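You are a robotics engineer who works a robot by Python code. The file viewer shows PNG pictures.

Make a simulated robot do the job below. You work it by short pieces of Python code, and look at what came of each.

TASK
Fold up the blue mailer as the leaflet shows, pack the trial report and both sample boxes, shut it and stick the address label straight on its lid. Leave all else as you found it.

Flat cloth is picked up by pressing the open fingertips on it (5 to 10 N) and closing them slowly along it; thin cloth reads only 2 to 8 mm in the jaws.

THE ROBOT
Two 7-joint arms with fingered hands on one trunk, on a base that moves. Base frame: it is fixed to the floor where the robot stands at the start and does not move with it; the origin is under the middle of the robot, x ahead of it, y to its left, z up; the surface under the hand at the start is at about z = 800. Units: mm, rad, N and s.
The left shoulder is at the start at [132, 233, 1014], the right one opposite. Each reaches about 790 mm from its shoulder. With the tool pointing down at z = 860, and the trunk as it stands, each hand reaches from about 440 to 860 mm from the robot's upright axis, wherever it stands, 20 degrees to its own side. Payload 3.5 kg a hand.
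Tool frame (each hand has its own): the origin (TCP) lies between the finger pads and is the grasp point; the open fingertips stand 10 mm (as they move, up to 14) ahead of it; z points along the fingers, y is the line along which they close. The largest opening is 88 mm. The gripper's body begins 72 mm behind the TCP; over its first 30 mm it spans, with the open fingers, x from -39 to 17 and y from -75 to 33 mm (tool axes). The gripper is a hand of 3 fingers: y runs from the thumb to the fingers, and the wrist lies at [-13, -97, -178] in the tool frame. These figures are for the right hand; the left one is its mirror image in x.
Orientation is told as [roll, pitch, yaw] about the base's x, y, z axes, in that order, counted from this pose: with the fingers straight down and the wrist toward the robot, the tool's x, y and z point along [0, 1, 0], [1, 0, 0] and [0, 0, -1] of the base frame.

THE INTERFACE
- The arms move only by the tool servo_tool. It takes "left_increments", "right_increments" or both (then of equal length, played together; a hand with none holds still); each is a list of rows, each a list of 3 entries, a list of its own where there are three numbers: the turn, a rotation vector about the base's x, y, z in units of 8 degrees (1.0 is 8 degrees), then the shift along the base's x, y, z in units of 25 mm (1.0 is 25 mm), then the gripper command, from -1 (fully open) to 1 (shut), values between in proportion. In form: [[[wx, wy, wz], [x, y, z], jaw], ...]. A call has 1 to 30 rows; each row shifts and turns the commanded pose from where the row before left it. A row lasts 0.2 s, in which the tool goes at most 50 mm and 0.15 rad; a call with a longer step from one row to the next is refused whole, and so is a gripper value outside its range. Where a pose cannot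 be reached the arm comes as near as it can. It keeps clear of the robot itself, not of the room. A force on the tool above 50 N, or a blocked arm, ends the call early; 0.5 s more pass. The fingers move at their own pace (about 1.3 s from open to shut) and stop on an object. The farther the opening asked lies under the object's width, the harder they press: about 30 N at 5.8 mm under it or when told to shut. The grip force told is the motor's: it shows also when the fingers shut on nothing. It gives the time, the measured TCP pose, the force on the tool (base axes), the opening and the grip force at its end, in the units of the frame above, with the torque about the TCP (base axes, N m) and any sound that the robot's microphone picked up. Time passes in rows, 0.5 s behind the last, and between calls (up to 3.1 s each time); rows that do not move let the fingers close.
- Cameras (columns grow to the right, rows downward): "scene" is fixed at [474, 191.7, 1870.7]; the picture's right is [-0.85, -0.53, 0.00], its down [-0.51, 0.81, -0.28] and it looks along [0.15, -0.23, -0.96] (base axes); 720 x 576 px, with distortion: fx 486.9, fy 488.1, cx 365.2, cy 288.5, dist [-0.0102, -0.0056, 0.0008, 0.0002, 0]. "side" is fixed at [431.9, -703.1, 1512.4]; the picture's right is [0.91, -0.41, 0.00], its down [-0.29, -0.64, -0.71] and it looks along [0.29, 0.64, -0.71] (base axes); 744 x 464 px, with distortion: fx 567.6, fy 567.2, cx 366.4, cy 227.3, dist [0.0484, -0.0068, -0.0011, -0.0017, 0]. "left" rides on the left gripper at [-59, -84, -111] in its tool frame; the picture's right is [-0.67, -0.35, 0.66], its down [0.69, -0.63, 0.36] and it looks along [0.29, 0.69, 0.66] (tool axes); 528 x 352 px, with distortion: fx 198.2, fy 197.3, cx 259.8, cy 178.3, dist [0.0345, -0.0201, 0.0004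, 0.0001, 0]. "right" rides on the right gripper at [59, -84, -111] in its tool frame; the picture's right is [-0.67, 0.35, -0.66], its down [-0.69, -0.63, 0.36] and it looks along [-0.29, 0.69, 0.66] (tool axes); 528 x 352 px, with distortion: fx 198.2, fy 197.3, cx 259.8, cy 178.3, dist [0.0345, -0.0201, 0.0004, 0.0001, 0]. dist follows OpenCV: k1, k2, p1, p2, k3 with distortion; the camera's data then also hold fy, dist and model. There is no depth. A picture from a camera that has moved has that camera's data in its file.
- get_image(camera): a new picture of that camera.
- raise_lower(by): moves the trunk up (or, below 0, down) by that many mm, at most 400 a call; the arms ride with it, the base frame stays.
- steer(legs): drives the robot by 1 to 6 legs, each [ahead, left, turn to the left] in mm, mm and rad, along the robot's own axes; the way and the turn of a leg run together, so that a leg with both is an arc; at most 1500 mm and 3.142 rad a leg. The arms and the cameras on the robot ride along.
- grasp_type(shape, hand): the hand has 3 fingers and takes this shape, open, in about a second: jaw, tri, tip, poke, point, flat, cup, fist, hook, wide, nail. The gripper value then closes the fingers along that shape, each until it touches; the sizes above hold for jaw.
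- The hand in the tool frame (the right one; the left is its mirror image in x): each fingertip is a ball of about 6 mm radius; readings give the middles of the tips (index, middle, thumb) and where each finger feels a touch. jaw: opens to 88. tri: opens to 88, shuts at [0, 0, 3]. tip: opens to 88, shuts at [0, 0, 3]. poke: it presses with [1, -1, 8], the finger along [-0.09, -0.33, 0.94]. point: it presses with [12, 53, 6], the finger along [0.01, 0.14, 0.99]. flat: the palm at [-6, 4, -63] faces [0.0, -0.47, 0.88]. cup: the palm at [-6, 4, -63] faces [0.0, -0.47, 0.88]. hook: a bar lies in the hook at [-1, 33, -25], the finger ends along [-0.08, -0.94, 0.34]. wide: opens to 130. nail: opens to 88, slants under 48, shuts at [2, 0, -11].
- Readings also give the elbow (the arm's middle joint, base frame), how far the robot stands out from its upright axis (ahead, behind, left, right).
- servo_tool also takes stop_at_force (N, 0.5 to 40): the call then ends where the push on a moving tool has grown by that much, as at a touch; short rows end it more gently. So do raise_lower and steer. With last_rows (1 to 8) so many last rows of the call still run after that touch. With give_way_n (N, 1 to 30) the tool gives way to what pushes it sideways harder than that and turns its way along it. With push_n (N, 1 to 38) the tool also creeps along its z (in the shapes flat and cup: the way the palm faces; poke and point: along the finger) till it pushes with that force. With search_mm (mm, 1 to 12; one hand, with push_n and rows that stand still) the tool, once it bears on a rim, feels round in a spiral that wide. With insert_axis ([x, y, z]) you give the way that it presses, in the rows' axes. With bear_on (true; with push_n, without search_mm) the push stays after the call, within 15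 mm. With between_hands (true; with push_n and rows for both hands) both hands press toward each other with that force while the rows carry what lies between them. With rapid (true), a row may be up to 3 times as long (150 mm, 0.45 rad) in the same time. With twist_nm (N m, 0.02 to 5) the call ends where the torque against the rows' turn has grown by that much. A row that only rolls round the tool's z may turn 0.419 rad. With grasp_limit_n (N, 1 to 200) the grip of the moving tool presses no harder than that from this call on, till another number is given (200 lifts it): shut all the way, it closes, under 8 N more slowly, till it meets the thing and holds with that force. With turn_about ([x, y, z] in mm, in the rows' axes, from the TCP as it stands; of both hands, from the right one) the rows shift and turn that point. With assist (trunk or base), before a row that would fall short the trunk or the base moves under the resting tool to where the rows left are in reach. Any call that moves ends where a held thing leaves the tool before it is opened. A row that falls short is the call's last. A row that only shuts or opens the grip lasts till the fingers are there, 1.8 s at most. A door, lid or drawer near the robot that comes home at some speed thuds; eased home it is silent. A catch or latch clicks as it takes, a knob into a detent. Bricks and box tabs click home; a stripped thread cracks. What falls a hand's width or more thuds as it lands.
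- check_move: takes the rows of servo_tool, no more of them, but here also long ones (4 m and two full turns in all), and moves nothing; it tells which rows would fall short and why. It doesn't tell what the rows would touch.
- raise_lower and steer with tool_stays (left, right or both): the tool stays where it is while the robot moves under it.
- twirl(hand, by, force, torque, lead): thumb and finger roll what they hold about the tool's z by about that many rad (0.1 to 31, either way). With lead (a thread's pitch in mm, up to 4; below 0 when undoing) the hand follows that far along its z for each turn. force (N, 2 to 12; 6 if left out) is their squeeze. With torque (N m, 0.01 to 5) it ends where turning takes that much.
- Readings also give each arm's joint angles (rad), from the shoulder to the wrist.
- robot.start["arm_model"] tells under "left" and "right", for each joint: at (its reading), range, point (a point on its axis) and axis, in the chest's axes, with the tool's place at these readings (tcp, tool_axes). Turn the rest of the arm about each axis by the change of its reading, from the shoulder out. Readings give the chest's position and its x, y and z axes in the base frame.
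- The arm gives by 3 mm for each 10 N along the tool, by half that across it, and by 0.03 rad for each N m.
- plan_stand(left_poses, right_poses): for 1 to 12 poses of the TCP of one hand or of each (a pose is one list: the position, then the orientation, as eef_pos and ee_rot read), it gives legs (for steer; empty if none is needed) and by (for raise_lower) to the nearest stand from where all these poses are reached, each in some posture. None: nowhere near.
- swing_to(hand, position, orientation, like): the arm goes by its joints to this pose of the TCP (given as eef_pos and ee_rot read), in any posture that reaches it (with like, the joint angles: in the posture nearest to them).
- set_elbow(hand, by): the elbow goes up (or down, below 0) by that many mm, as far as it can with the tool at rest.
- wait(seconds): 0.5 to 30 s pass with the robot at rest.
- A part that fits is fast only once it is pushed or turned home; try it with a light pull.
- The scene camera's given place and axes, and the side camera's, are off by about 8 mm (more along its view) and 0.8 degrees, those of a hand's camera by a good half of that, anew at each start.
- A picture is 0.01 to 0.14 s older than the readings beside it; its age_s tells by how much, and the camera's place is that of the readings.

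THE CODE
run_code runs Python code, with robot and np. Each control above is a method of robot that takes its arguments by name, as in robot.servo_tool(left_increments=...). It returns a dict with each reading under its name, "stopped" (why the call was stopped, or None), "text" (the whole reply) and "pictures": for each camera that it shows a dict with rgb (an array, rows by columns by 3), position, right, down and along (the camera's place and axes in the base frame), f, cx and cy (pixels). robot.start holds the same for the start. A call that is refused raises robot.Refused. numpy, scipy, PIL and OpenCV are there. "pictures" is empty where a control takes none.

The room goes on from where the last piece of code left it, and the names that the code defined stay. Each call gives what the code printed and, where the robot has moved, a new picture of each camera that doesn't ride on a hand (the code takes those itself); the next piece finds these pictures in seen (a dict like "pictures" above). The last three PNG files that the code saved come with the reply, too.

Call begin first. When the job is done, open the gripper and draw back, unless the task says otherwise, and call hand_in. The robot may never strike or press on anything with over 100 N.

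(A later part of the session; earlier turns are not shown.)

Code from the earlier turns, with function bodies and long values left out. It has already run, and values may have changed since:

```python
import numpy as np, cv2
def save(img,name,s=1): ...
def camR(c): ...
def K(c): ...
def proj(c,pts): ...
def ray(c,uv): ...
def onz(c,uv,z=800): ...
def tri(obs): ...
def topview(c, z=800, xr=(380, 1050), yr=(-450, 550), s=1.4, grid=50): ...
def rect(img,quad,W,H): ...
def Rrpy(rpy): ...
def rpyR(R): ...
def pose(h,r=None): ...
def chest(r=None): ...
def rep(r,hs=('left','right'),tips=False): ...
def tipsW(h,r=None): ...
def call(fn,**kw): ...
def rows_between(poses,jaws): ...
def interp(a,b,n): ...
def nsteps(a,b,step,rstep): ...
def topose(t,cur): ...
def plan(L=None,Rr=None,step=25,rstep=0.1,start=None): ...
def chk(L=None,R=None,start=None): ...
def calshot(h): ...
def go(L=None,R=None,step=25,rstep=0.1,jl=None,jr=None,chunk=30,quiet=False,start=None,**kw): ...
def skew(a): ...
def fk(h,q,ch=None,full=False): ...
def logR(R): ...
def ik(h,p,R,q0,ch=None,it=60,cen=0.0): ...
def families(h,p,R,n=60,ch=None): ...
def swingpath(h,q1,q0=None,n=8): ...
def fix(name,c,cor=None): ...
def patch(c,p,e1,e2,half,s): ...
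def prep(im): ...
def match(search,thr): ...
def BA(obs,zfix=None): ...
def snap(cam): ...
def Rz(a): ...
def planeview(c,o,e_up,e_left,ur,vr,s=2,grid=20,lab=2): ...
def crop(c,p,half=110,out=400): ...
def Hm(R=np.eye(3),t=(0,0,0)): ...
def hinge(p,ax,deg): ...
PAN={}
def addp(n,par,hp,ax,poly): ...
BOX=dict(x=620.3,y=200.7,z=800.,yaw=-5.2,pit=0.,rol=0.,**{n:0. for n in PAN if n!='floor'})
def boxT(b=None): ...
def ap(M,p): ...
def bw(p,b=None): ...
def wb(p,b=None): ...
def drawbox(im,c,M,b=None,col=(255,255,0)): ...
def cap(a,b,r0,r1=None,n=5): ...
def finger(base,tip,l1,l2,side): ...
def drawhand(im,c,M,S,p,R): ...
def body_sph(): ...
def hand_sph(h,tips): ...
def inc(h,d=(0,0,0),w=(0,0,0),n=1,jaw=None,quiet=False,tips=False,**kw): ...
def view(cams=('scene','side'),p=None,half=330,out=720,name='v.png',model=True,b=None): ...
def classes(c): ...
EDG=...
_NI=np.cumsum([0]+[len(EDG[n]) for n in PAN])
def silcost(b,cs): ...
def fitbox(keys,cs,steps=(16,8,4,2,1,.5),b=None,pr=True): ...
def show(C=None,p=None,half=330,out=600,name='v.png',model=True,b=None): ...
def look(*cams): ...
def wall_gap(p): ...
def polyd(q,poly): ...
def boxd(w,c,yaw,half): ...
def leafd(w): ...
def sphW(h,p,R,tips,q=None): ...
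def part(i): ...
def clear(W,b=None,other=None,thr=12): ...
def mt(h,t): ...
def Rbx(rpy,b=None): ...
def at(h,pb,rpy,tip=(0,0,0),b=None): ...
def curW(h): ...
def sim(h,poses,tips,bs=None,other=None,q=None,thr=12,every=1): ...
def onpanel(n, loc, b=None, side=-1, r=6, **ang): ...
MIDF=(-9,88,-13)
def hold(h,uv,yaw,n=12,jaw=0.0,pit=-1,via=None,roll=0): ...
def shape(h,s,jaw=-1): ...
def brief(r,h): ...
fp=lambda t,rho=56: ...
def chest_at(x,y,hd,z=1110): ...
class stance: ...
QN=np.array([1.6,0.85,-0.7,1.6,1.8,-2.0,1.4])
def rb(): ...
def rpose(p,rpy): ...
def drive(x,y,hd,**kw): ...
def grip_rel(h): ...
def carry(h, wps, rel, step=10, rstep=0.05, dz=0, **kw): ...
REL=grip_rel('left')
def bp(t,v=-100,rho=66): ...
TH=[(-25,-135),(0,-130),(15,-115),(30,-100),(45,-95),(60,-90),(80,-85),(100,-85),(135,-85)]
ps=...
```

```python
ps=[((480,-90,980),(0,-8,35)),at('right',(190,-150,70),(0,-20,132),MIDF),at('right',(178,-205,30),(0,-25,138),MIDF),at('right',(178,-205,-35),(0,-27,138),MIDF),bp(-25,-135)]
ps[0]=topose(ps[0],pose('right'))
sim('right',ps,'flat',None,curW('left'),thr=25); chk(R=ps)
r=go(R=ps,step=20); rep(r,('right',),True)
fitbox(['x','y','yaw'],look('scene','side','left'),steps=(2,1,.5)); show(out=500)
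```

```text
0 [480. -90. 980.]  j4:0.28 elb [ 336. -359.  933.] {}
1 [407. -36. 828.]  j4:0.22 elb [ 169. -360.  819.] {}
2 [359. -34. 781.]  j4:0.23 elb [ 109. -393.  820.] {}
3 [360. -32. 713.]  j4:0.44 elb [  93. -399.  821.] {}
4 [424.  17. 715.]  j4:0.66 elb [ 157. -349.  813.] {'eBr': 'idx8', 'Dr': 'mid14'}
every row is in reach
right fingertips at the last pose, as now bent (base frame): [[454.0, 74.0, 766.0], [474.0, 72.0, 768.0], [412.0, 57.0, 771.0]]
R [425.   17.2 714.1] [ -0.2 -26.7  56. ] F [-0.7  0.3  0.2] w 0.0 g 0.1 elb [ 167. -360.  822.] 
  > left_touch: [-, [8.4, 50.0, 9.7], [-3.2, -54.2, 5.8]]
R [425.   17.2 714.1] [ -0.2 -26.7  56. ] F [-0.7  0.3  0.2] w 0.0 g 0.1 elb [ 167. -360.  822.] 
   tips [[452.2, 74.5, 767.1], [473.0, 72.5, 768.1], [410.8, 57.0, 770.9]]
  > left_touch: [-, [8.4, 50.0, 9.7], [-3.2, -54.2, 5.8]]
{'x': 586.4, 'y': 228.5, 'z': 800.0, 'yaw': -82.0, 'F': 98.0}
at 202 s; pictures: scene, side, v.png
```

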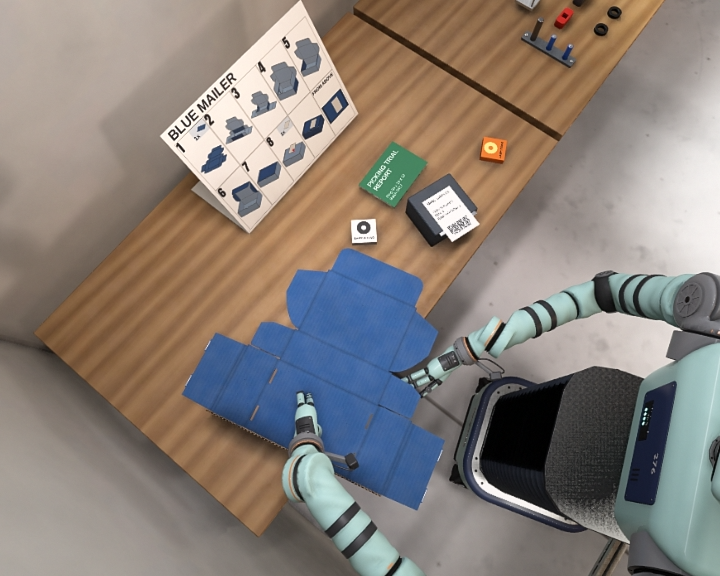

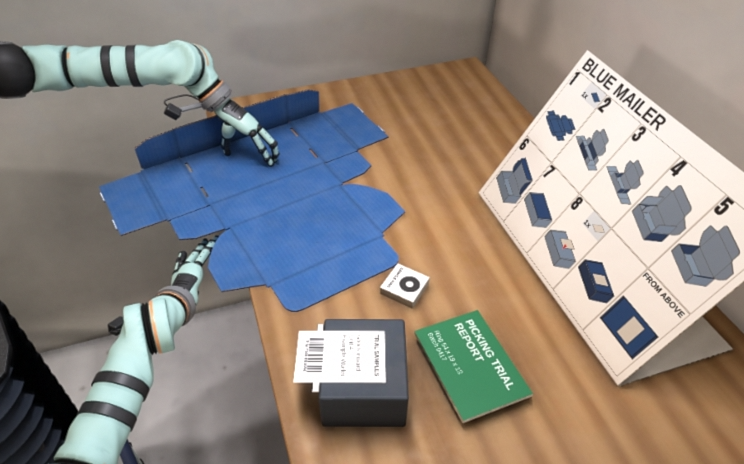

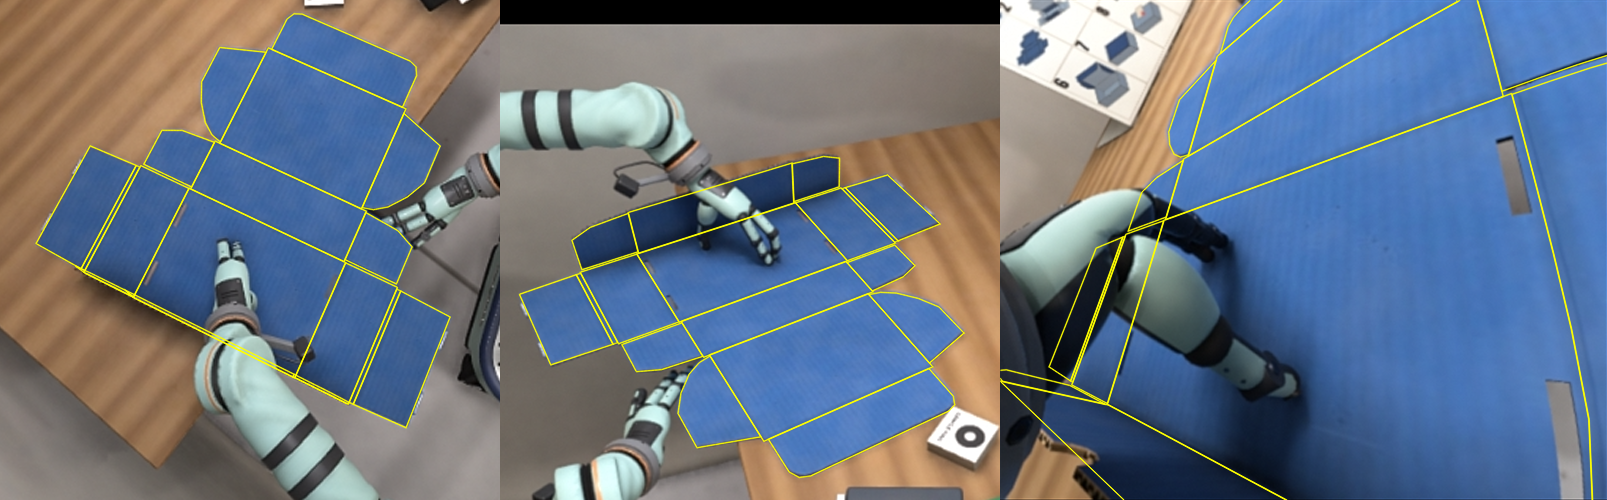

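```python
for ts in [[(-15,-117),(0,-116)],[(13,-114),(17,-100)],[(25,-92),(35,-88)],[(45,-85)]]:
    r=go(R=[bp(t,v) for t,v in ts],step=6,quiet=True); print(ts,brief(r,'right'),'| L',brief(r,'left'))
    if r['bad'] or np.linalg.norm(r['right_force'])>15: break
BOX['B']=50; fitbox(['B','lid','eBr','Dr','x','y','yaw'],look('scene','side','left'),steps=(8,4,2,1)); show(out=500)
```

```text
[(-15, -117), (0, -116)] F [-0.1 -0.2 -3.4]  [-, [-9.9, 64.5, -50.2], -] | L F [-2.5 -2.6 22.4]  [-, [8.1, 50.0, 9.1], [-2.9, -54.8, 6.9]]
[(13, -114), (17, -100)] F [ 1.2 -1.5 -4. ]  [[10.6, 72.7, -34.2], [-8.2, 82.5, -32.3], -] | L F [-2.6 -1.9 23.9]  [-, [7.7, 49.0, 9.5], [-2.6, -54.7, 6.3]]
[(25, -92), (35, -88)] F [ 2.  -0.1 -5.2]  [[12.2, 77.2, -35.3], [-5.7, 94.1, -25.4], -] | L F [-2.2 -1.4 25.1]  [-, [8.2, 50.2, 9.0], [-3.4, -54.1, 5.6]]
[(45, -85)] F [ 3.3 -1.9 -3.4]  [[13.9, 82.6, -21.0], -, -] | L F [-3.3 -0.8 25.4]  [-, [7.7, 50.2, 10.4], [-2.5, -53.6, 6.3]]
{'x': 587.4, 'y': 227.5, 'z': 800.0, 'yaw': -81.8, 'F': 98.0, 'B': 50.0, 'lid': 2.0, 'eBr': 5.0, 'Dr': 3.0}
at 210 s; pictures: scene, side, v.png
```

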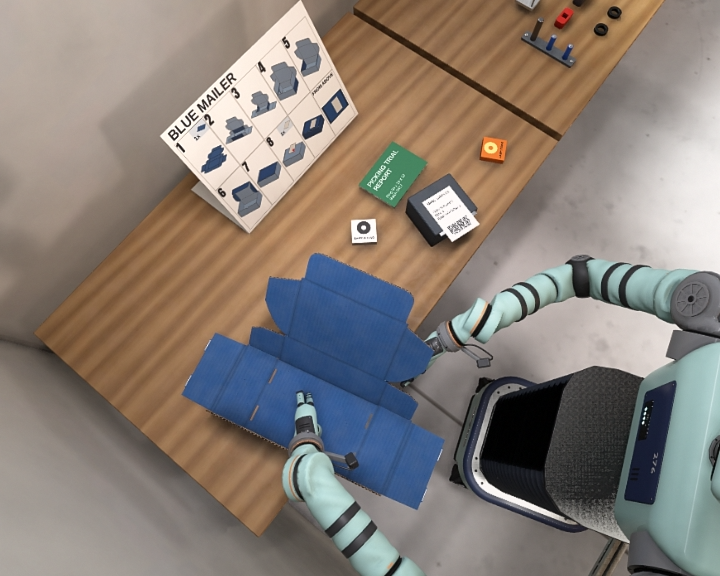

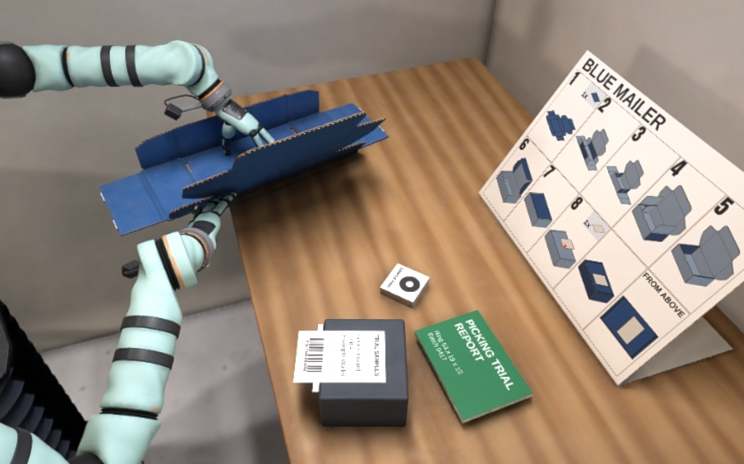

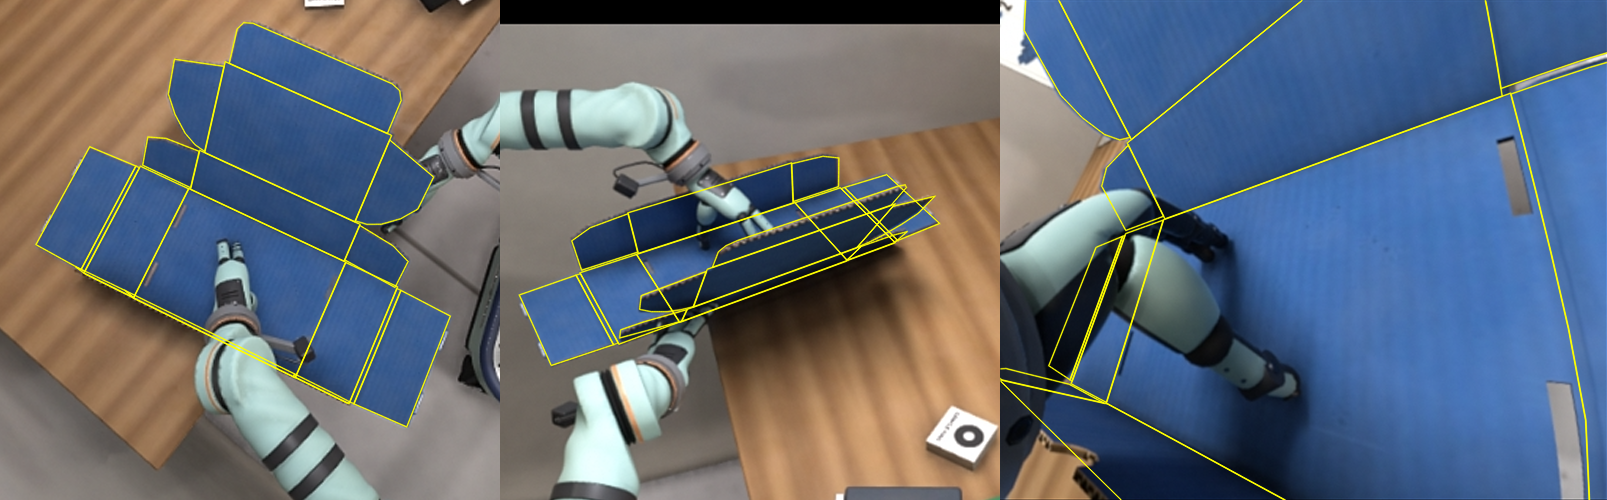

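```python
for B_ in(100,105,110,115): print(B_,clear(curW('left'),dict(BOX,B=B_,lid=0),thr=30))
for ts in [[(55,-80),(65,-75)],[(75,-72),(85,-70)],[(93,-70),(100,-70)]]:
    r=go(R=[bp(t,v,64) for t,v in ts],step=6,quiet=True); print(ts,brief(r,'right'),'| L',brief(r,'left'))
    if r['bad'] or np.linalg.norm(r['right_force'])>15: break
BOX['B']=103; fitbox(['B','lid','eBr','Dr','x','y','yaw'],look('scene','side','left'),steps=(4,2,1)); show(out=500)
```

```text
100 {'floor': 'thumb-1', 'F': 'wrist23', 'B': 'idx22', 'lid': 'idx30', 'table': 'thumb2'}
105 {'floor': 'thumb-1', 'F': 'wrist23', 'B': 'idx17', 'lid': 'idx24', 'table': 'thumb2'}
110 {'floor': 'thumb-1', 'F': 'wrist23', 'B': 'idx13', 'lid': 'idx18', 'table': 'thumb2'}
115 {'floor': 'thumb-1', 'F': 'wrist23', 'B': 'idx8', 'lid': 'idx12', 'tuck': 'wrist21', 'Dr': 'cam28', 'table': 'thumb2'}
[(55, -80), (65, -75)] F [ 3.1 -0.7 -2.9]  [[13.2, 89.1, -21.6], -, -] | L F [-3.3 -1.2 24.4]  [-, [8.0, 50.1, 8.6], [-3.0, -53.6, 6.4]]
[(75, -72), (85, -70)] F [ 2.9 -0.3 -0.5]  [[13.0, 86.7, -20.5], -, -] | L F [-3.  -1.5 25.2]  [-, [8.1, 50.2, 9.3], [-3.4, -53.9, 6.2]]
[(93, -70), (100, -70)] F [1.9 0.6 0.8]  [[13.0, 86.2, -20.6], -, -] | L F [-2.1  1.1 24. ]  [-, [8.9, 49.9, 9.9], [-2.7, -54.2, 5.8]]
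{'x': 589.4, 'y': 227.5, 'z': 800.0, 'yaw': -81.8, 'F': 98.0, 'B': 103.0, 'lid': 4.0, 'eBr': 1.0, 'Dr': 7.0}
at 215 s; pictures: scene, side, v.png
```

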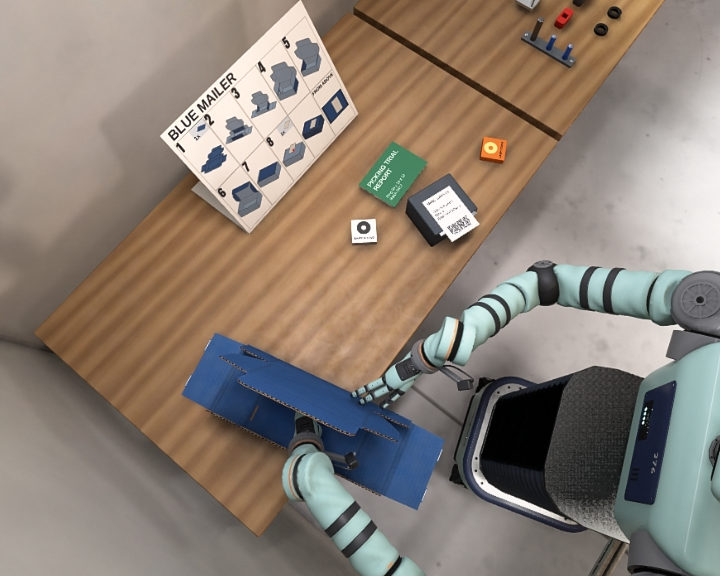

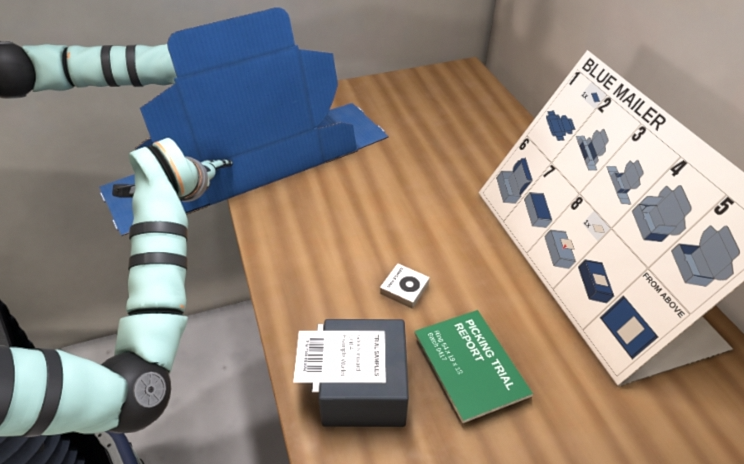

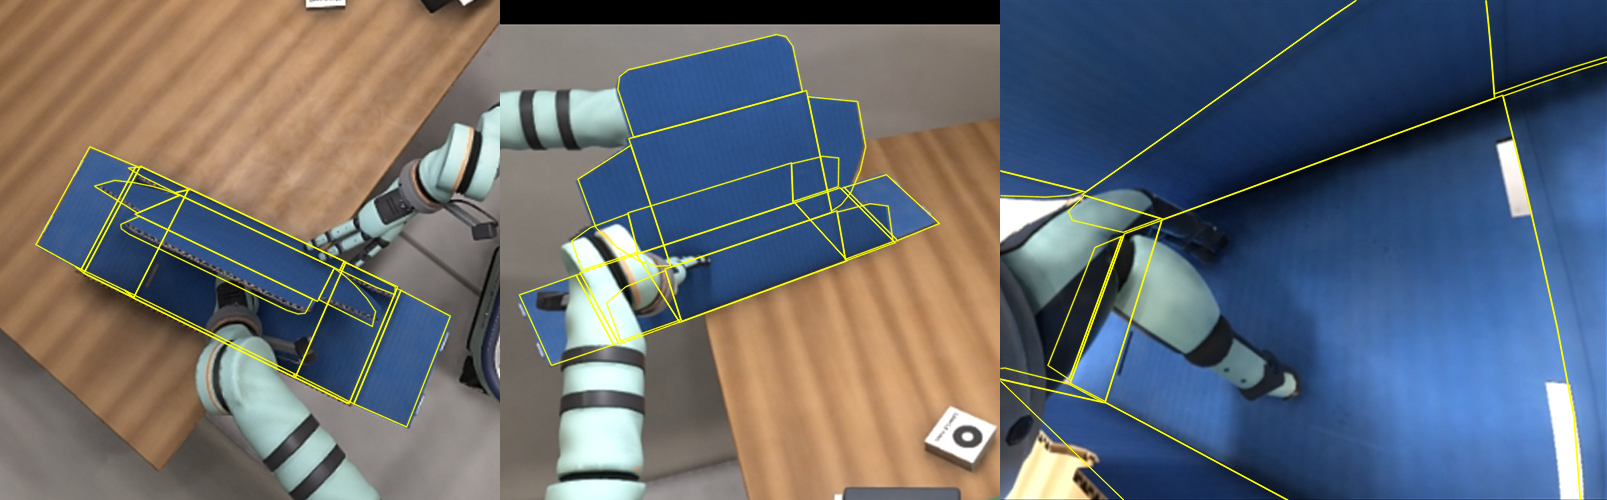

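```python
r=go(R=[bp(t,-70,64) for t in (105,110)],step=6,quiet=True); print(brief(r,'right'),'| L',brief(r,'left'))
for i in range(3): r=call('wait',seconds=10); print(brief(r,'right'))
BOX['B']=113; fitbox(['B','lid'],look('scene','side','left'),steps=(4,2,1))
r=go(R=[bp(t,-70,64) for t in (100,90,80,70,60)],step=8,quiet=True); print(brief(r,'right'))
BOX['B']=80; fitbox(['B','lid','Dr','Dl','tuck'],look('scene','side','left'),steps=(4,2,1)); show(out=500)
```

```text
F [ 2.4 -0.6  1.5]  [[12.7, 86.9, -21.1], -, -] | L F [-3.4 -2.6 24. ]  [-, [7.0, 51.4, 10.2], [-3.0, -52.9, 6.2]]
F [-0.4 -0.6  2.8]  [[12.8, 86.9, -20.0], -, -]
F [ 0.6 -0.4  2. ]  [[12.2, 86.8, -20.3], -, -]
F [-0.3  0.2  4.8]  [[12.8, 86.3, -19.7], -, -]
{'x': 589.4, 'y': 227.5, 'z': 800.0, 'yaw': -81.8, 'F': 98.0, 'B': 109.0, 'lid': 4.0, 'eBr': 1.0, 'Dr': 7.0}
F [ 3.2 -2.  10.4]  [[11.3, 89.7, -24.3], -, -]
{'x': 589.4, 'y': 227.5, 'z': 800.0, 'yaw': -81.8, 'F': 98.0, 'B': 72.0, 'lid': -4.0, 'tuck': 3.0, 'Dl': -2.0, 'eBr': 1.0, 'Dr': 4.0}
at 253 s; pictures: scene, side, v.png
```

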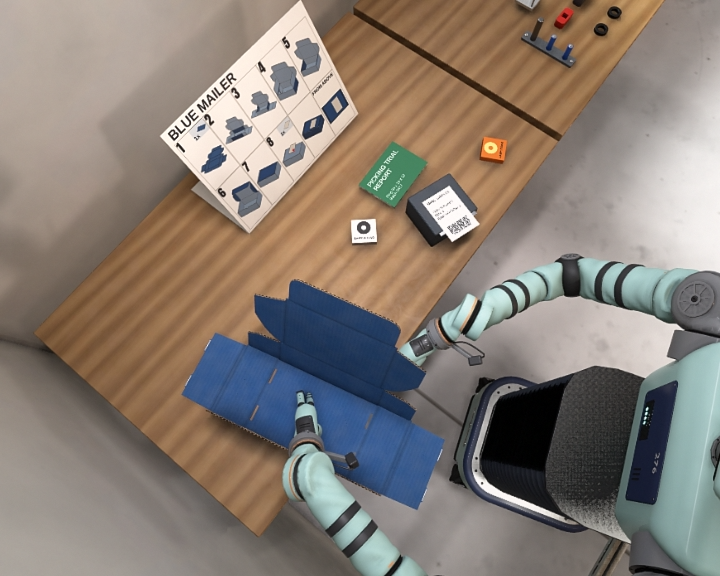

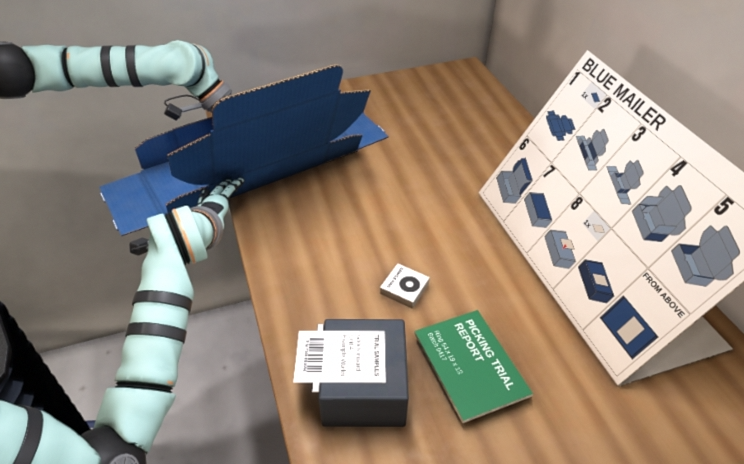

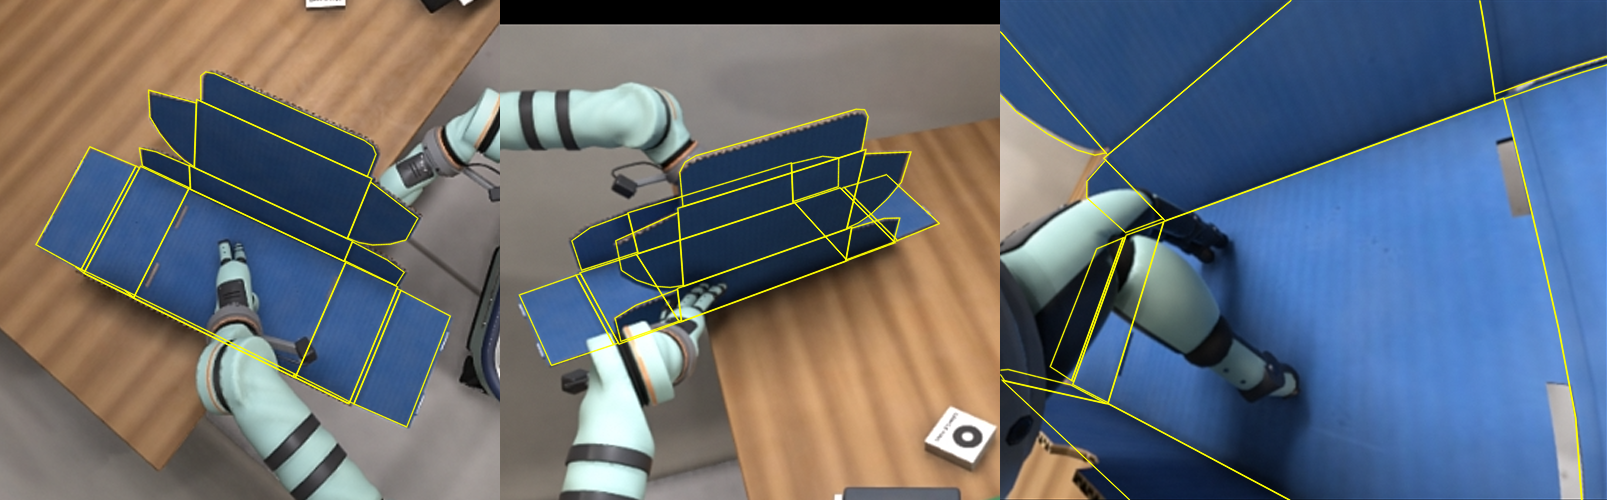

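```python
r=call('wait',seconds=1); rep(r,tips=True); print(r['right_moment'],r['right_joint angles'],r['chest position']); print(clear(curW('right'),thr=40)); print(bp(60,-70,64)[0])
r=inc('right',Rz(BOX['yaw'])@[15,-15,8],n=3); r=call('wait',seconds=1); print(brief(r,'right'))
BOX['B']=72; fitbox(['B','lid','Dr','Dl','tuck'],look('scene','side','left'),steps=(4,2,1)); show(out=500)
```

```text
L [583.1 228.5 811.1] [  0.5  -1.8 -42.1] F [ 1.8  5.2 23.2] w 76.0 g 0.0 elb [ 231.  354. 1008.] gap 204
   tips [[615.8, 192.7, 809.9], [624.3, 203.9, 809.7], [546.6, 260.0, 809.4]]
R [486.   35.7 821.5] [  0.7 -19.8  55.6] F [ 2.3 -7.6 17.9] w 80.6 g 0.1 elb [ 269. -328.  865.] 
   tips [[517.5, 97.5, 867.6], [537.9, 95.7, 868.0], [475.6, 79.3, 875.7]]
  > left_touch: [-, [7.3, 49.9, 9.0], [-4.2, -53.1, 5.5]]
  > right_touch: [[12.7, 86.9, -20.0], -, -]
[1.61, -0.43, -0.41] [0.651, 0.407, -0.527, 1.861, 0.871, -1.171, 0.424] [-7.2, -58.0, 1110.1]
{'B': 'idx8', 'lid': 'idx8', 'eBr': 'thumb21', 'Dr': 'idx15'}
[485.17318147  37.64654222 814.5057472 ]
R [473.8  20.  820.2] [ -0.1 -16.6  56.8] F [ 0.6 -0.5 -0.3] w 0.0 g 0.0 elb [ 270. -338.  864.] 
  > left_touch: [-, [7.2, 48.9, 9.9], [-4.0, -53.8, 6.3]]
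F [-1.7  0.  -0.3] 
{'x': 589.4, 'y': 227.5, 'z': 800.0, 'yaw': -81.8, 'F': 98.0, 'B': 72.0, 'tuck': -3.0, 'Dl': -2.0, 'eBr': 1.0, 'Dr': 2.0}
at 260 s; pictures: scene, side, v.png
```

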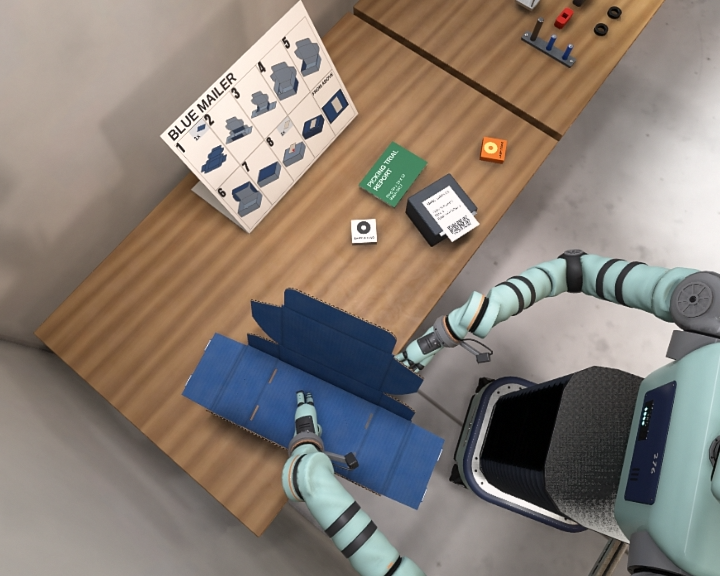

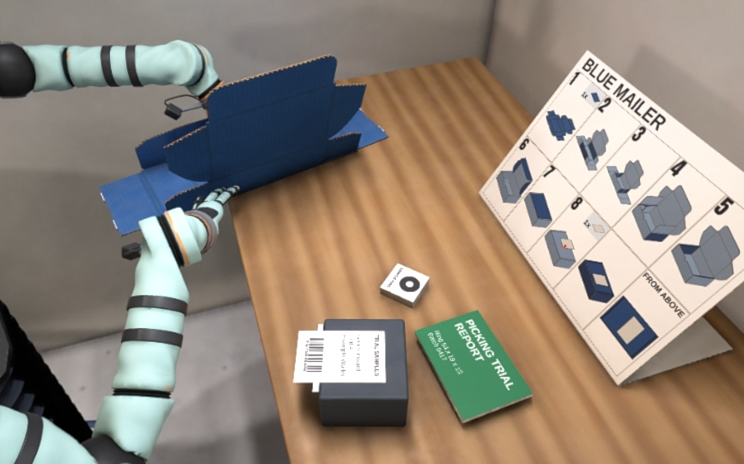

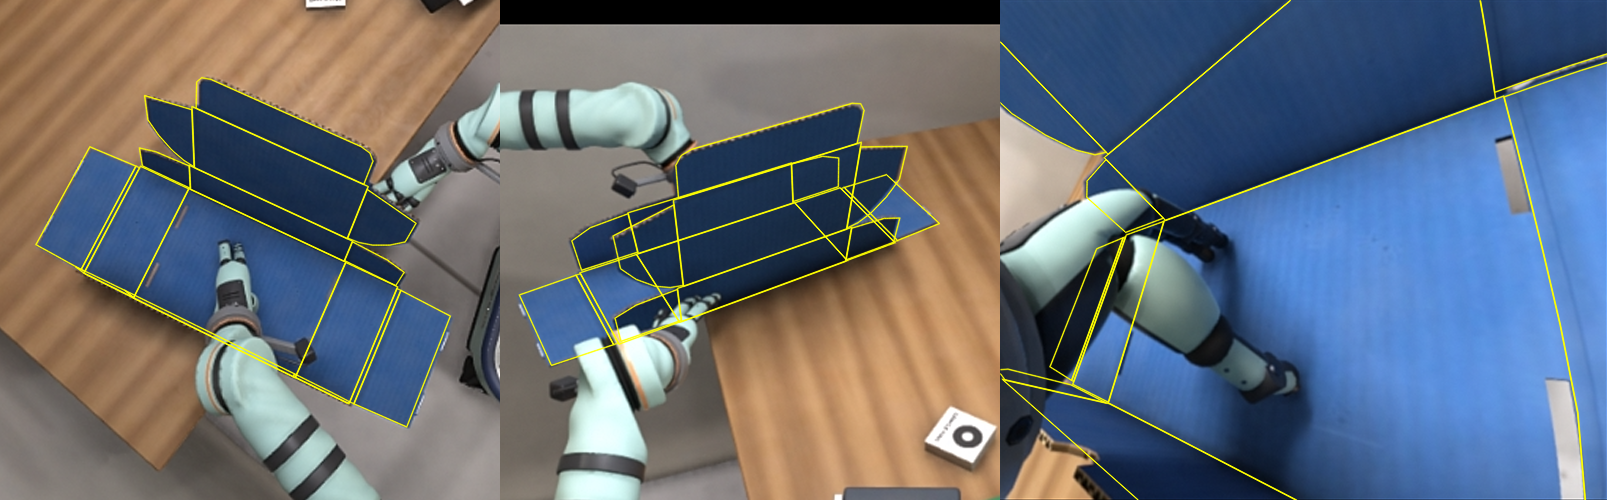

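```python
def mind(W,b,skip=('floor',),obs=True):
    T=boxT(b); m=1e9
    for n,p in PAN.items():
        if n in skip: continue
        m=min(m,(polyd(ap(np.linalg.inv(T[n]),W[:,:3]),p['poly'])-W[:,3]).min())
    return m
b=dict(BOX,B=127,lid=4,tuck=0,Dr=0,Dl=0); res=[]
for u in(-55,-40,-25,-10):
 for v in(-45,-10):
  for yw in(0,20,40,60,80):
   for pit in(0,-15,-30):
    for rol in(-25,0,25):
     R=Rz(yw)@Rrpy(np.radians([rol,pit,0])); p,Rw=at('left',(u,v,12),R); W=sphW('left',p,Rw,'shut')
     res.append((round(mind(W,b),1),u,v,yw,pit,rol))
res.sort(reverse=True); print(res[:15])
```

```text
[(np.float64(5.6), -10, -45, 40, -15, 0), (np.float64(4.5), -10, -10, 40, 0, -25), (np.float64(4.5), -10, -45, 40, 0, -25), (np.float64(4.1), -10, -10, 20, -15, 0), (np.float64(4.1), -10, -45, 20, -15, 0), (np.float64(3.0), -10, -10, 40, -15, 0), (np.float64(1.1), -10, -10, 20, 0, -25), (np.float64(1.1), -10, -45, 20, 0, -25), (np.float64(0.3), -10, -10, 0, -15, 25), (np.float64(0.3), -10, -45, 0, -15, 25), (np.float64(0.2), -25, -45, 60, -15, 0), (np.float64(-0.3), -10, -10, 0, -15, 0), (np.float64(-0.3), -10, -45, 0, -15, 0), (np.float64(-1.0), -25, -10, 40, -15, 0), (np.float64(-1.0), -25, -10, 20, 0, -25)]
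at 260 s; pictures: none, as the robot has not moved
```

```python
inc('left',(0,0,25),n=3,quiet=True); inc('left',n=1,jaw=0.85,quiet=True)
hold('left',(-10,-20),38,n=22,jaw=0.85,pit=-14)
print(clear(curW('left'),dict(BOX,B=127,lid=4),thr=20))
IDXF=(9.5,82,-18)
def bp(t,v=-35,rho=54):
    return at('right',onpanel('B',(81+rho,v),B=t),(0,np.interp(t,[60,120],[-15,0]),140),IDXF)
sim('right',[bp(t) for t in(60,90,110,127)],'flat',[dict(B=t) for t in(72,90,110,127)],curW('left'),thr=10)
for ts in [(58,),(70,80,90),(100,110),(118,125)]:
    r=go(R=[bp(t) for t in ts],step=6,quiet=True); print(ts,brief(r,'right'),'| L',brief(r,'left'))
    if r['bad'] or np.linalg.norm(r['right_force'])>15: break
BOX['B']=125; fitbox(['B','lid','x','y','yaw'],look('scene','side','left'),steps=(4,2,1)); show(out=500)
```

```text
L [568.2 234.4 815.2] [  0.3 -14.  -43.7] F [-5.8  7.1 22.2] w 7.1 g 0.1 elb [193. 380. 981.] gap 180
   tips [[571.8, 224.1, 813.4], [580.9, 234.0, 814.9], [561.7, 240.6, 810.9]]
  > left_touch: [-, -, [-3.4, -10.6, 9.0]]
{'floor': 'thumb2', 'F': 'palm15', 'B': 'idx16', 'lid': 'palm3', 'tuck': 'wrist1', 'eFr': 'cam14', 'Dr': 'wrist13', 'table': 'thumb5'}
0 [540.  41. 806.]  j2:0.82 elb [ 308. -308.  888.] {}
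1 [534.  63. 827.]  j2:0.77 elb [ 332. -277.  911.] {'B': 'idx-1', 'lid': 'idx10'}
2 [530.  80. 833.]  j2:0.72 elb [ 344. -253.  927.] {'B': 'idx-1'}
3 [527.  94. 831.]  j2:0.68 elb [ 347. -235.  935.] {'B': 'idx-1'}
(58,) F [-0.4 -0.6  0.4]  | L F [-3.9 -3.3 21.1]  [-, -, [-2.8, -12.6, 10.2]]
(70, 80, 90) F [ 1.6  0.1 -0.9]  [[12.6, 86.7, -19.1], -, -] | L F [-4.8 -3.2 21.6]  [-, -, [-3.5, -13.3, 10.1]]
(100, 110) F [2.1 0.1 0.6]  [[12.8, 86.3, -20.9], -, -] | L F [-4.9 -3.6 21. ]  [-, -, [-2.7, -12.4, 10.1]]
(118, 125) F [ 2.3 -0.6  0.8]  [[13.1, 88.2, -22.8], -, -] | L F [-4.1 -4.3 20.6]  [-, -, [-3.1, -13.1, 9.9]]
{'x': 587.4, 'y': 228.5, 'z': 800.0, 'yaw': -81.3, 'F': 98.0, 'B': 122.0, 'lid': 2.0, 'tuck': -3.0, 'Dl': -2.0, 'eBr': 1.0, 'Dr': 2.0}
at 277 s; pictures: scene, side, v.png
```

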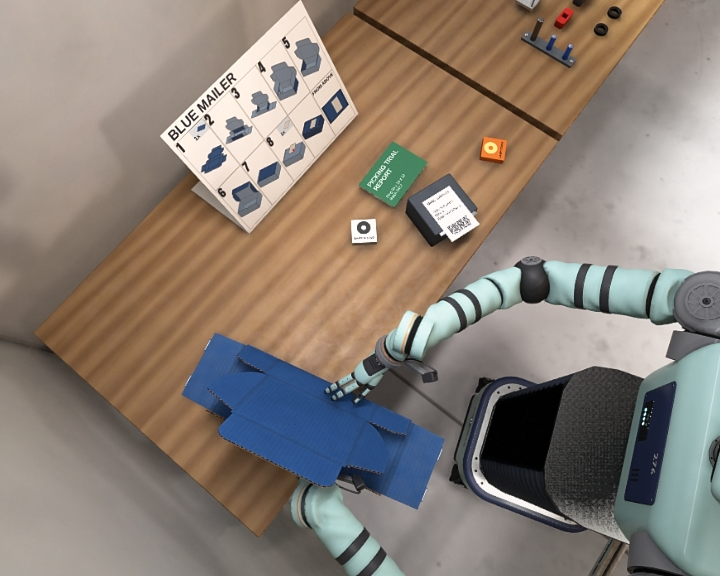

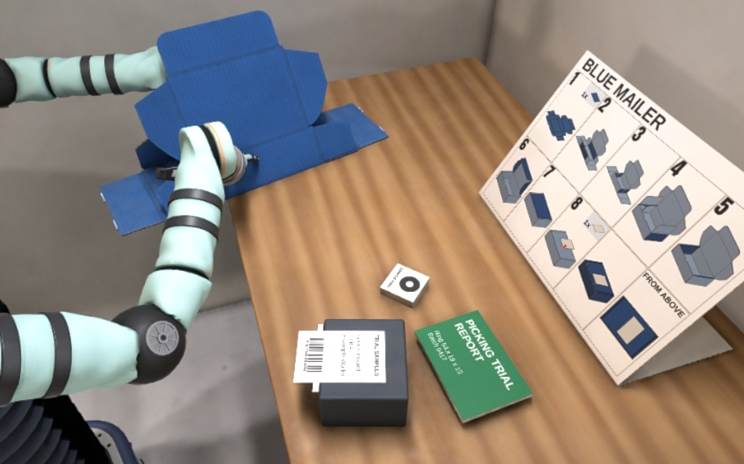

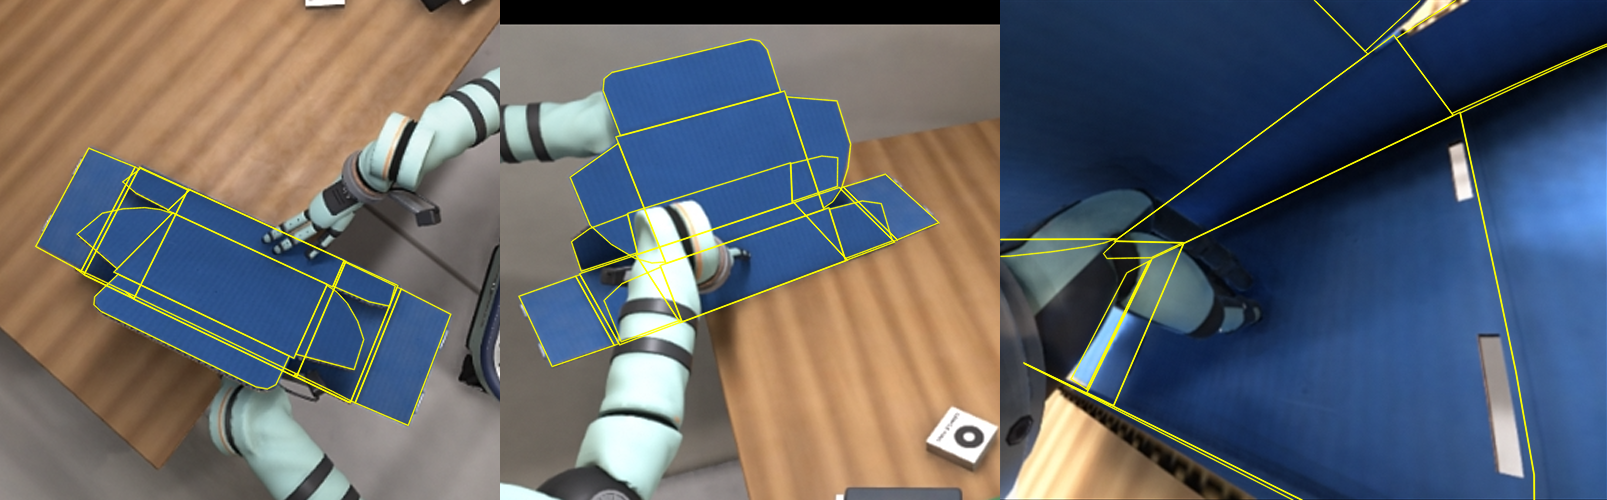

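```python
r=go(R=bp(129),step=6,quiet=True); print(brief(r,'right'))
fitbox(['B','lid'],look('scene','side','left'),steps=(2,1))
for ts in [(115,100),(88,75),(62,)]:
    r=go(R=[bp(t) for t in ts],step=8,quiet=True); print(ts,brief(r,'right'))
r=go(R=at('right',(170,-90,70),(0,-10,130),IDXF),quiet=True); print(brief(r,'right'))
BOX['B']=88; fitbox(['B','lid','tuck','Dl','Dr','x','y','yaw'],look('scene','side','left'),steps=(4,2,1)); show(out=500)
```

```text
F [1.7 2.  3.1]  [[12.6, 89.2, -21.5], -, -]
{'x': 587.4, 'y': 228.5, 'z': 800.0, 'yaw': -81.3, 'F': 98.0, 'B': 123.0, 'lid': 5.0, 'tuck': -3.0, 'Dl': -2.0, 'eBr': 1.0, 'Dr': 2.0}
(115, 100) F [0.7 0.1 0.8]  [[14.5, 85.2, -17.7], -, -]
(88, 75) F [-0.5  0.2  0.7] 
(62,) F [ 0.1 -0.8 -0.9] 
F [-1.4  0.2 -0.5] 
{'x': 595.4, 'y': 227.5, 'z': 800.0, 'yaw': -81.3, 'F': 98.0, 'B': 92.0, 'lid': 5.0, 'tuck': -15.0, 'Dl': 6.0, 'eBr': 1.0, 'Dr': 5.0}
at 282 s; pictures: scene, side, v.png
```

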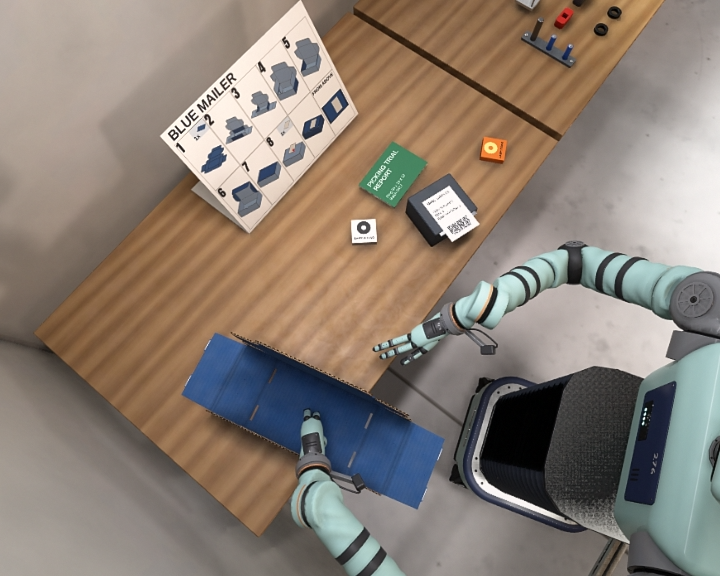

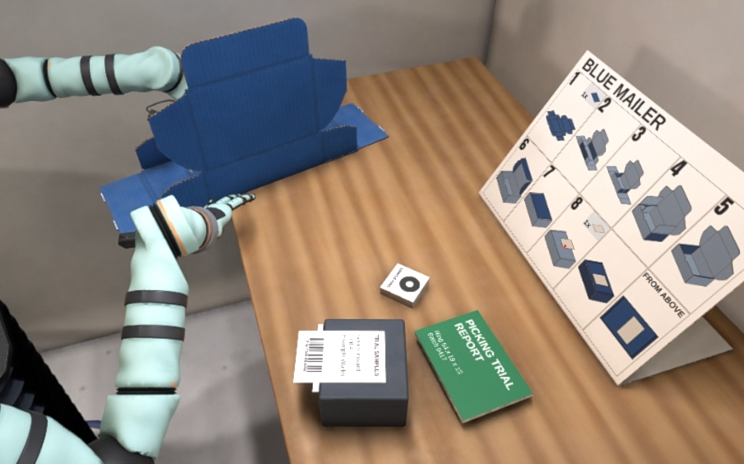

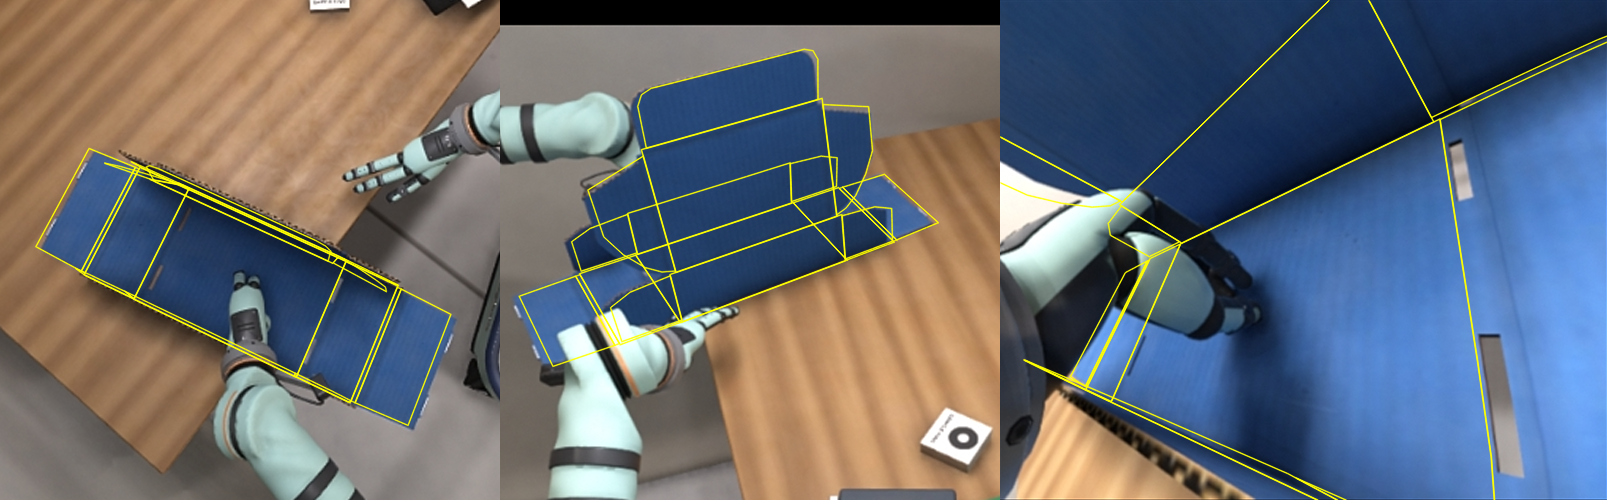

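```python
def snap(cam):
    c=fix(cam,robot.get_image(camera=cam)['pictures'][cam]); c['rob']=np.vstack([curW('left'),curW('right')]); c['name']=cam; return c
def classes(c):
    if 'cls' in c: return c['cls']
    im=cv2.resize(c['rgb'],None,fx=2,fy=2,interpolation=cv2.INTER_CUBIC); f=im.astype(np.float32); r,g,b=f[...,0],f[...,1],f[...,2]
    blue=np.clip(((b-r)/(b+r+10)-0.06)/0.16,0,1)*np.clip(((b-g)/(b+g+10)-0.02)/0.06,0,1)
    wood=np.clip(((r-b)/(b+r+10)-0.10)/0.1,0,1)
    rob=((g>r+10)&(g>b-6)).astype(np.uint8); rob=cv2.dilate(cv2.erode(rob,np.ones((5,5))),np.ones((15,15)))
    W=c['rob']; d=(W[:,:3]-c['position'])@c['along']; uv=proj(c,W[:,:3])*2
    for q,rr,dd in zip(uv,W[:,3],d):
        if dd>45 and np.abs(q).max()<4000: cv2.circle(rob,tuple(q.astype(int)),int((rr+6)*c['f']*2/dd),1,-1)
    if c['name']=='left': rob[230:,:320]=1
    if c['name']=='right': rob[230:,-320:]=1
    Wt=(wood*0.8+0.7*(1-blue)*(1-wood)*(1-rob)-blue).astype(np.float32)
    c['cls']=(Wt,blue); return c['cls']
def silcost(b,cs):
    T=boxT(b); tot=0
    for c in cs:
        W=classes(c)[0]
        w=np.vstack([ap(T[n],EDG[n]+[0,0,1.5*np.sign((c['position']-T[n][:3,3])@T[n][:3,2]-1.5)]) for n in PAN])
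        d=w-c['position']; ok=(d@c['along'])>0.42*np.linalg.norm(d,axis=1)
        uv=((proj(c,w)*2+0.5)*16).clip(-2e5,2e5).astype(np.int32); m=np.zeros(W.shape,np.uint8)
        for i in range(len(PAN)):
            q=uv[_NI[i]:_NI[i+1]][ok[_NI[i]:_NI[i+1]]]
            if len(q)>2: cv2.fillPoly(m,[q],255,cv2.LINE_8,4)
        sc=(np.linalg.norm(T['floor'][:3,3]-c['position'])/c['f']/2)**2
        tot+=cv2.mean(W,m)[0]*cv2.countNonZero(m)*sc
    return tot
BOX.update(x=587,y=228,B=88,lid=0,tuck=0,Dl=0,Dr=0,eBr=0)
fitbox(['B','lid',('B','-lid'),'F','x','y','yaw'],look('scene','side','left','right'),steps=(2,1,.5)); show(out=500)
```

```text
{'x': 589.0, 'y': 229.0, 'z': 800.0, 'yaw': -81.4, 'F': 99.0, 'B': 90.5, 'lid': 1.5}
at 282 s; pictures: v.png
```

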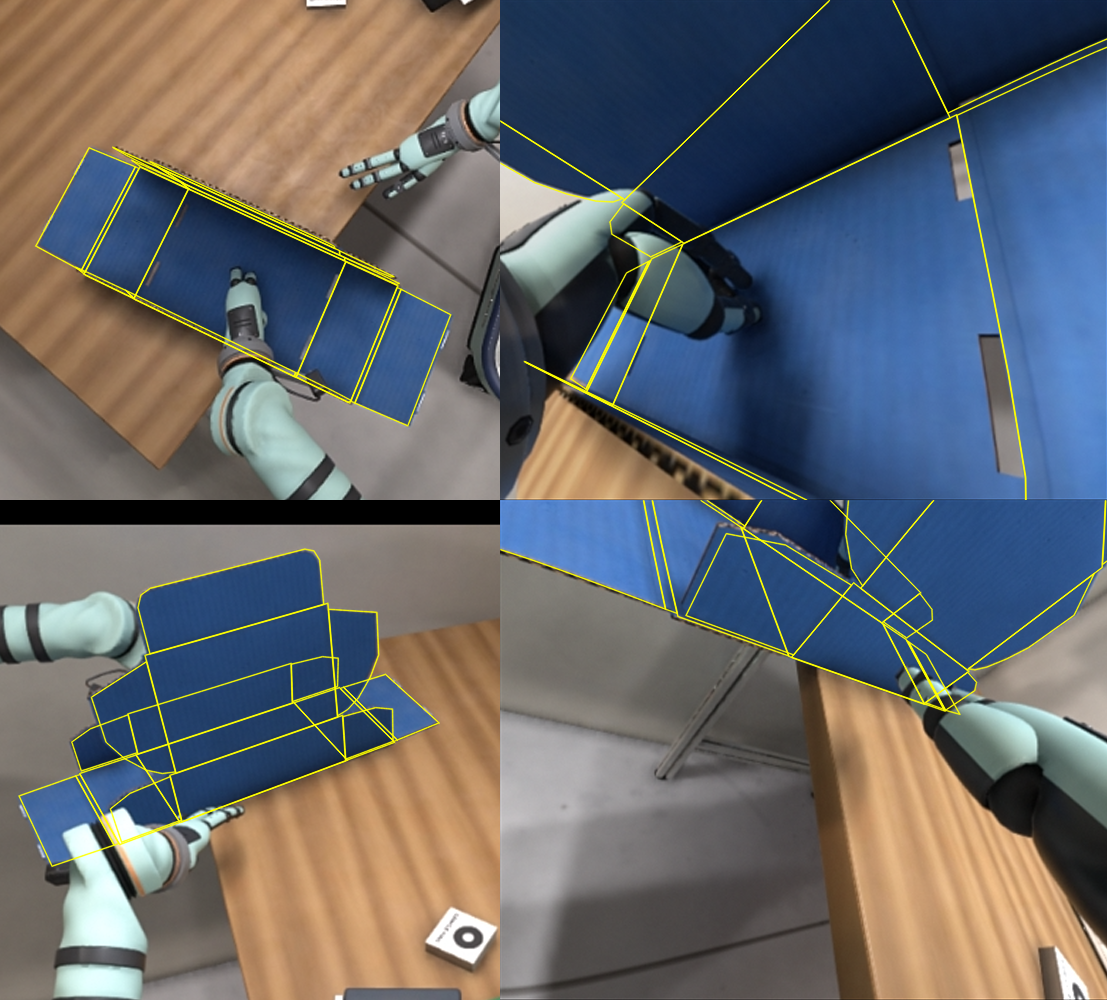

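```python
BOX.update(x=587.5,y=228.5,F=98,B=90,lid=1)
r=go(R=[at('right',(220,-110,130),(0,-5,120),IDXF),rpose((540,-230,1040),(0,0,10))])
inc('left',(0,0,20),n=2,quiet=True)
ps=[at('left',(-5,-20,60),(0,0,35)),at('left',(-20,-30,115),(0,0,25)),at('left',(-72,-60,115),(0,0,0)),at('left',(-72,-60,55),(0,0,0))]
sim('left',ps,[[-5,24,3],[9,24,3],[0,-26,2]],thr=20)
bs=[dict(x=a,y=b,yaw=c) for a,b,c in [(590,200,-70),(595,160,-58),(600,125,-48)]]
sim('left',[at('left',(-72,-60,55),(0,0,0),b=dict(BOX,**b)) for b in bs],'shut',bs,thr=20)
r=go(L=ps[:3],jl=0.1,chunk=5)
if not r['bad']: r=go(L=ps[3],step=15)
fitbox(['F','x','y','yaw'],look('scene','side','left'),steps=(2,1,.5)); show(out=500)
```

```text
R [ 544.6 -169.6 1041.9] [ 0.2  0.3 22.5] F [0.6 1.  0.3] w 80.6 g 0.0 elb [ 360. -411. 1035.] 
  > left_touch: [-, -, [-2.6, -11.9, 10.5]]
0 [567. 230. 860.]  j5:0.96 elb [ 230.  378. 1032.] {}
1 [555. 244. 915.]  j5:0.74 elb [ 232.  385. 1059.] {}
2 [517. 291. 915.]  j5:0.41 elb [ 230.  389. 1064.] {}
3 [517. 291. 855.]  j5:0.50 elb [ 228.  381. 1034.] {'F': 'thumb17'}
0 [509. 247. 855.]  j5:0.68 elb [ 206.  399. 1024.] {'F': 'thumb-3'}
1 [506. 189. 855.]  j5:0.93 elb [ 205.  400. 1023.] {'F': 'thumb-3'}
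2 [507. 138. 855.]  j4:0.93 elb [ 219.  387. 1026.] {'F': 'thumb-3'}
L [517.6 292.5 913.3] [  0.1  -0.2 -81.3] F [0.1 0.1 0.7] w 37.3 g 0.1 elb [ 223.  386. 1059.] gap 172
L [517.6 290.3 855. ] [ -0.2   0.4 -81.4] F [-0.4  0.2  0.3] w 37.3 g 0.1 elb [ 224.  373. 1034.] gap 184
{'x': 587.5, 'y': 226.0, 'z': 800.0, 'yaw': -81.8, 'F': 94.5, 'B': 90.0, 'lid': 1.0}
at 291 s; pictures: scene, side, v.png
```

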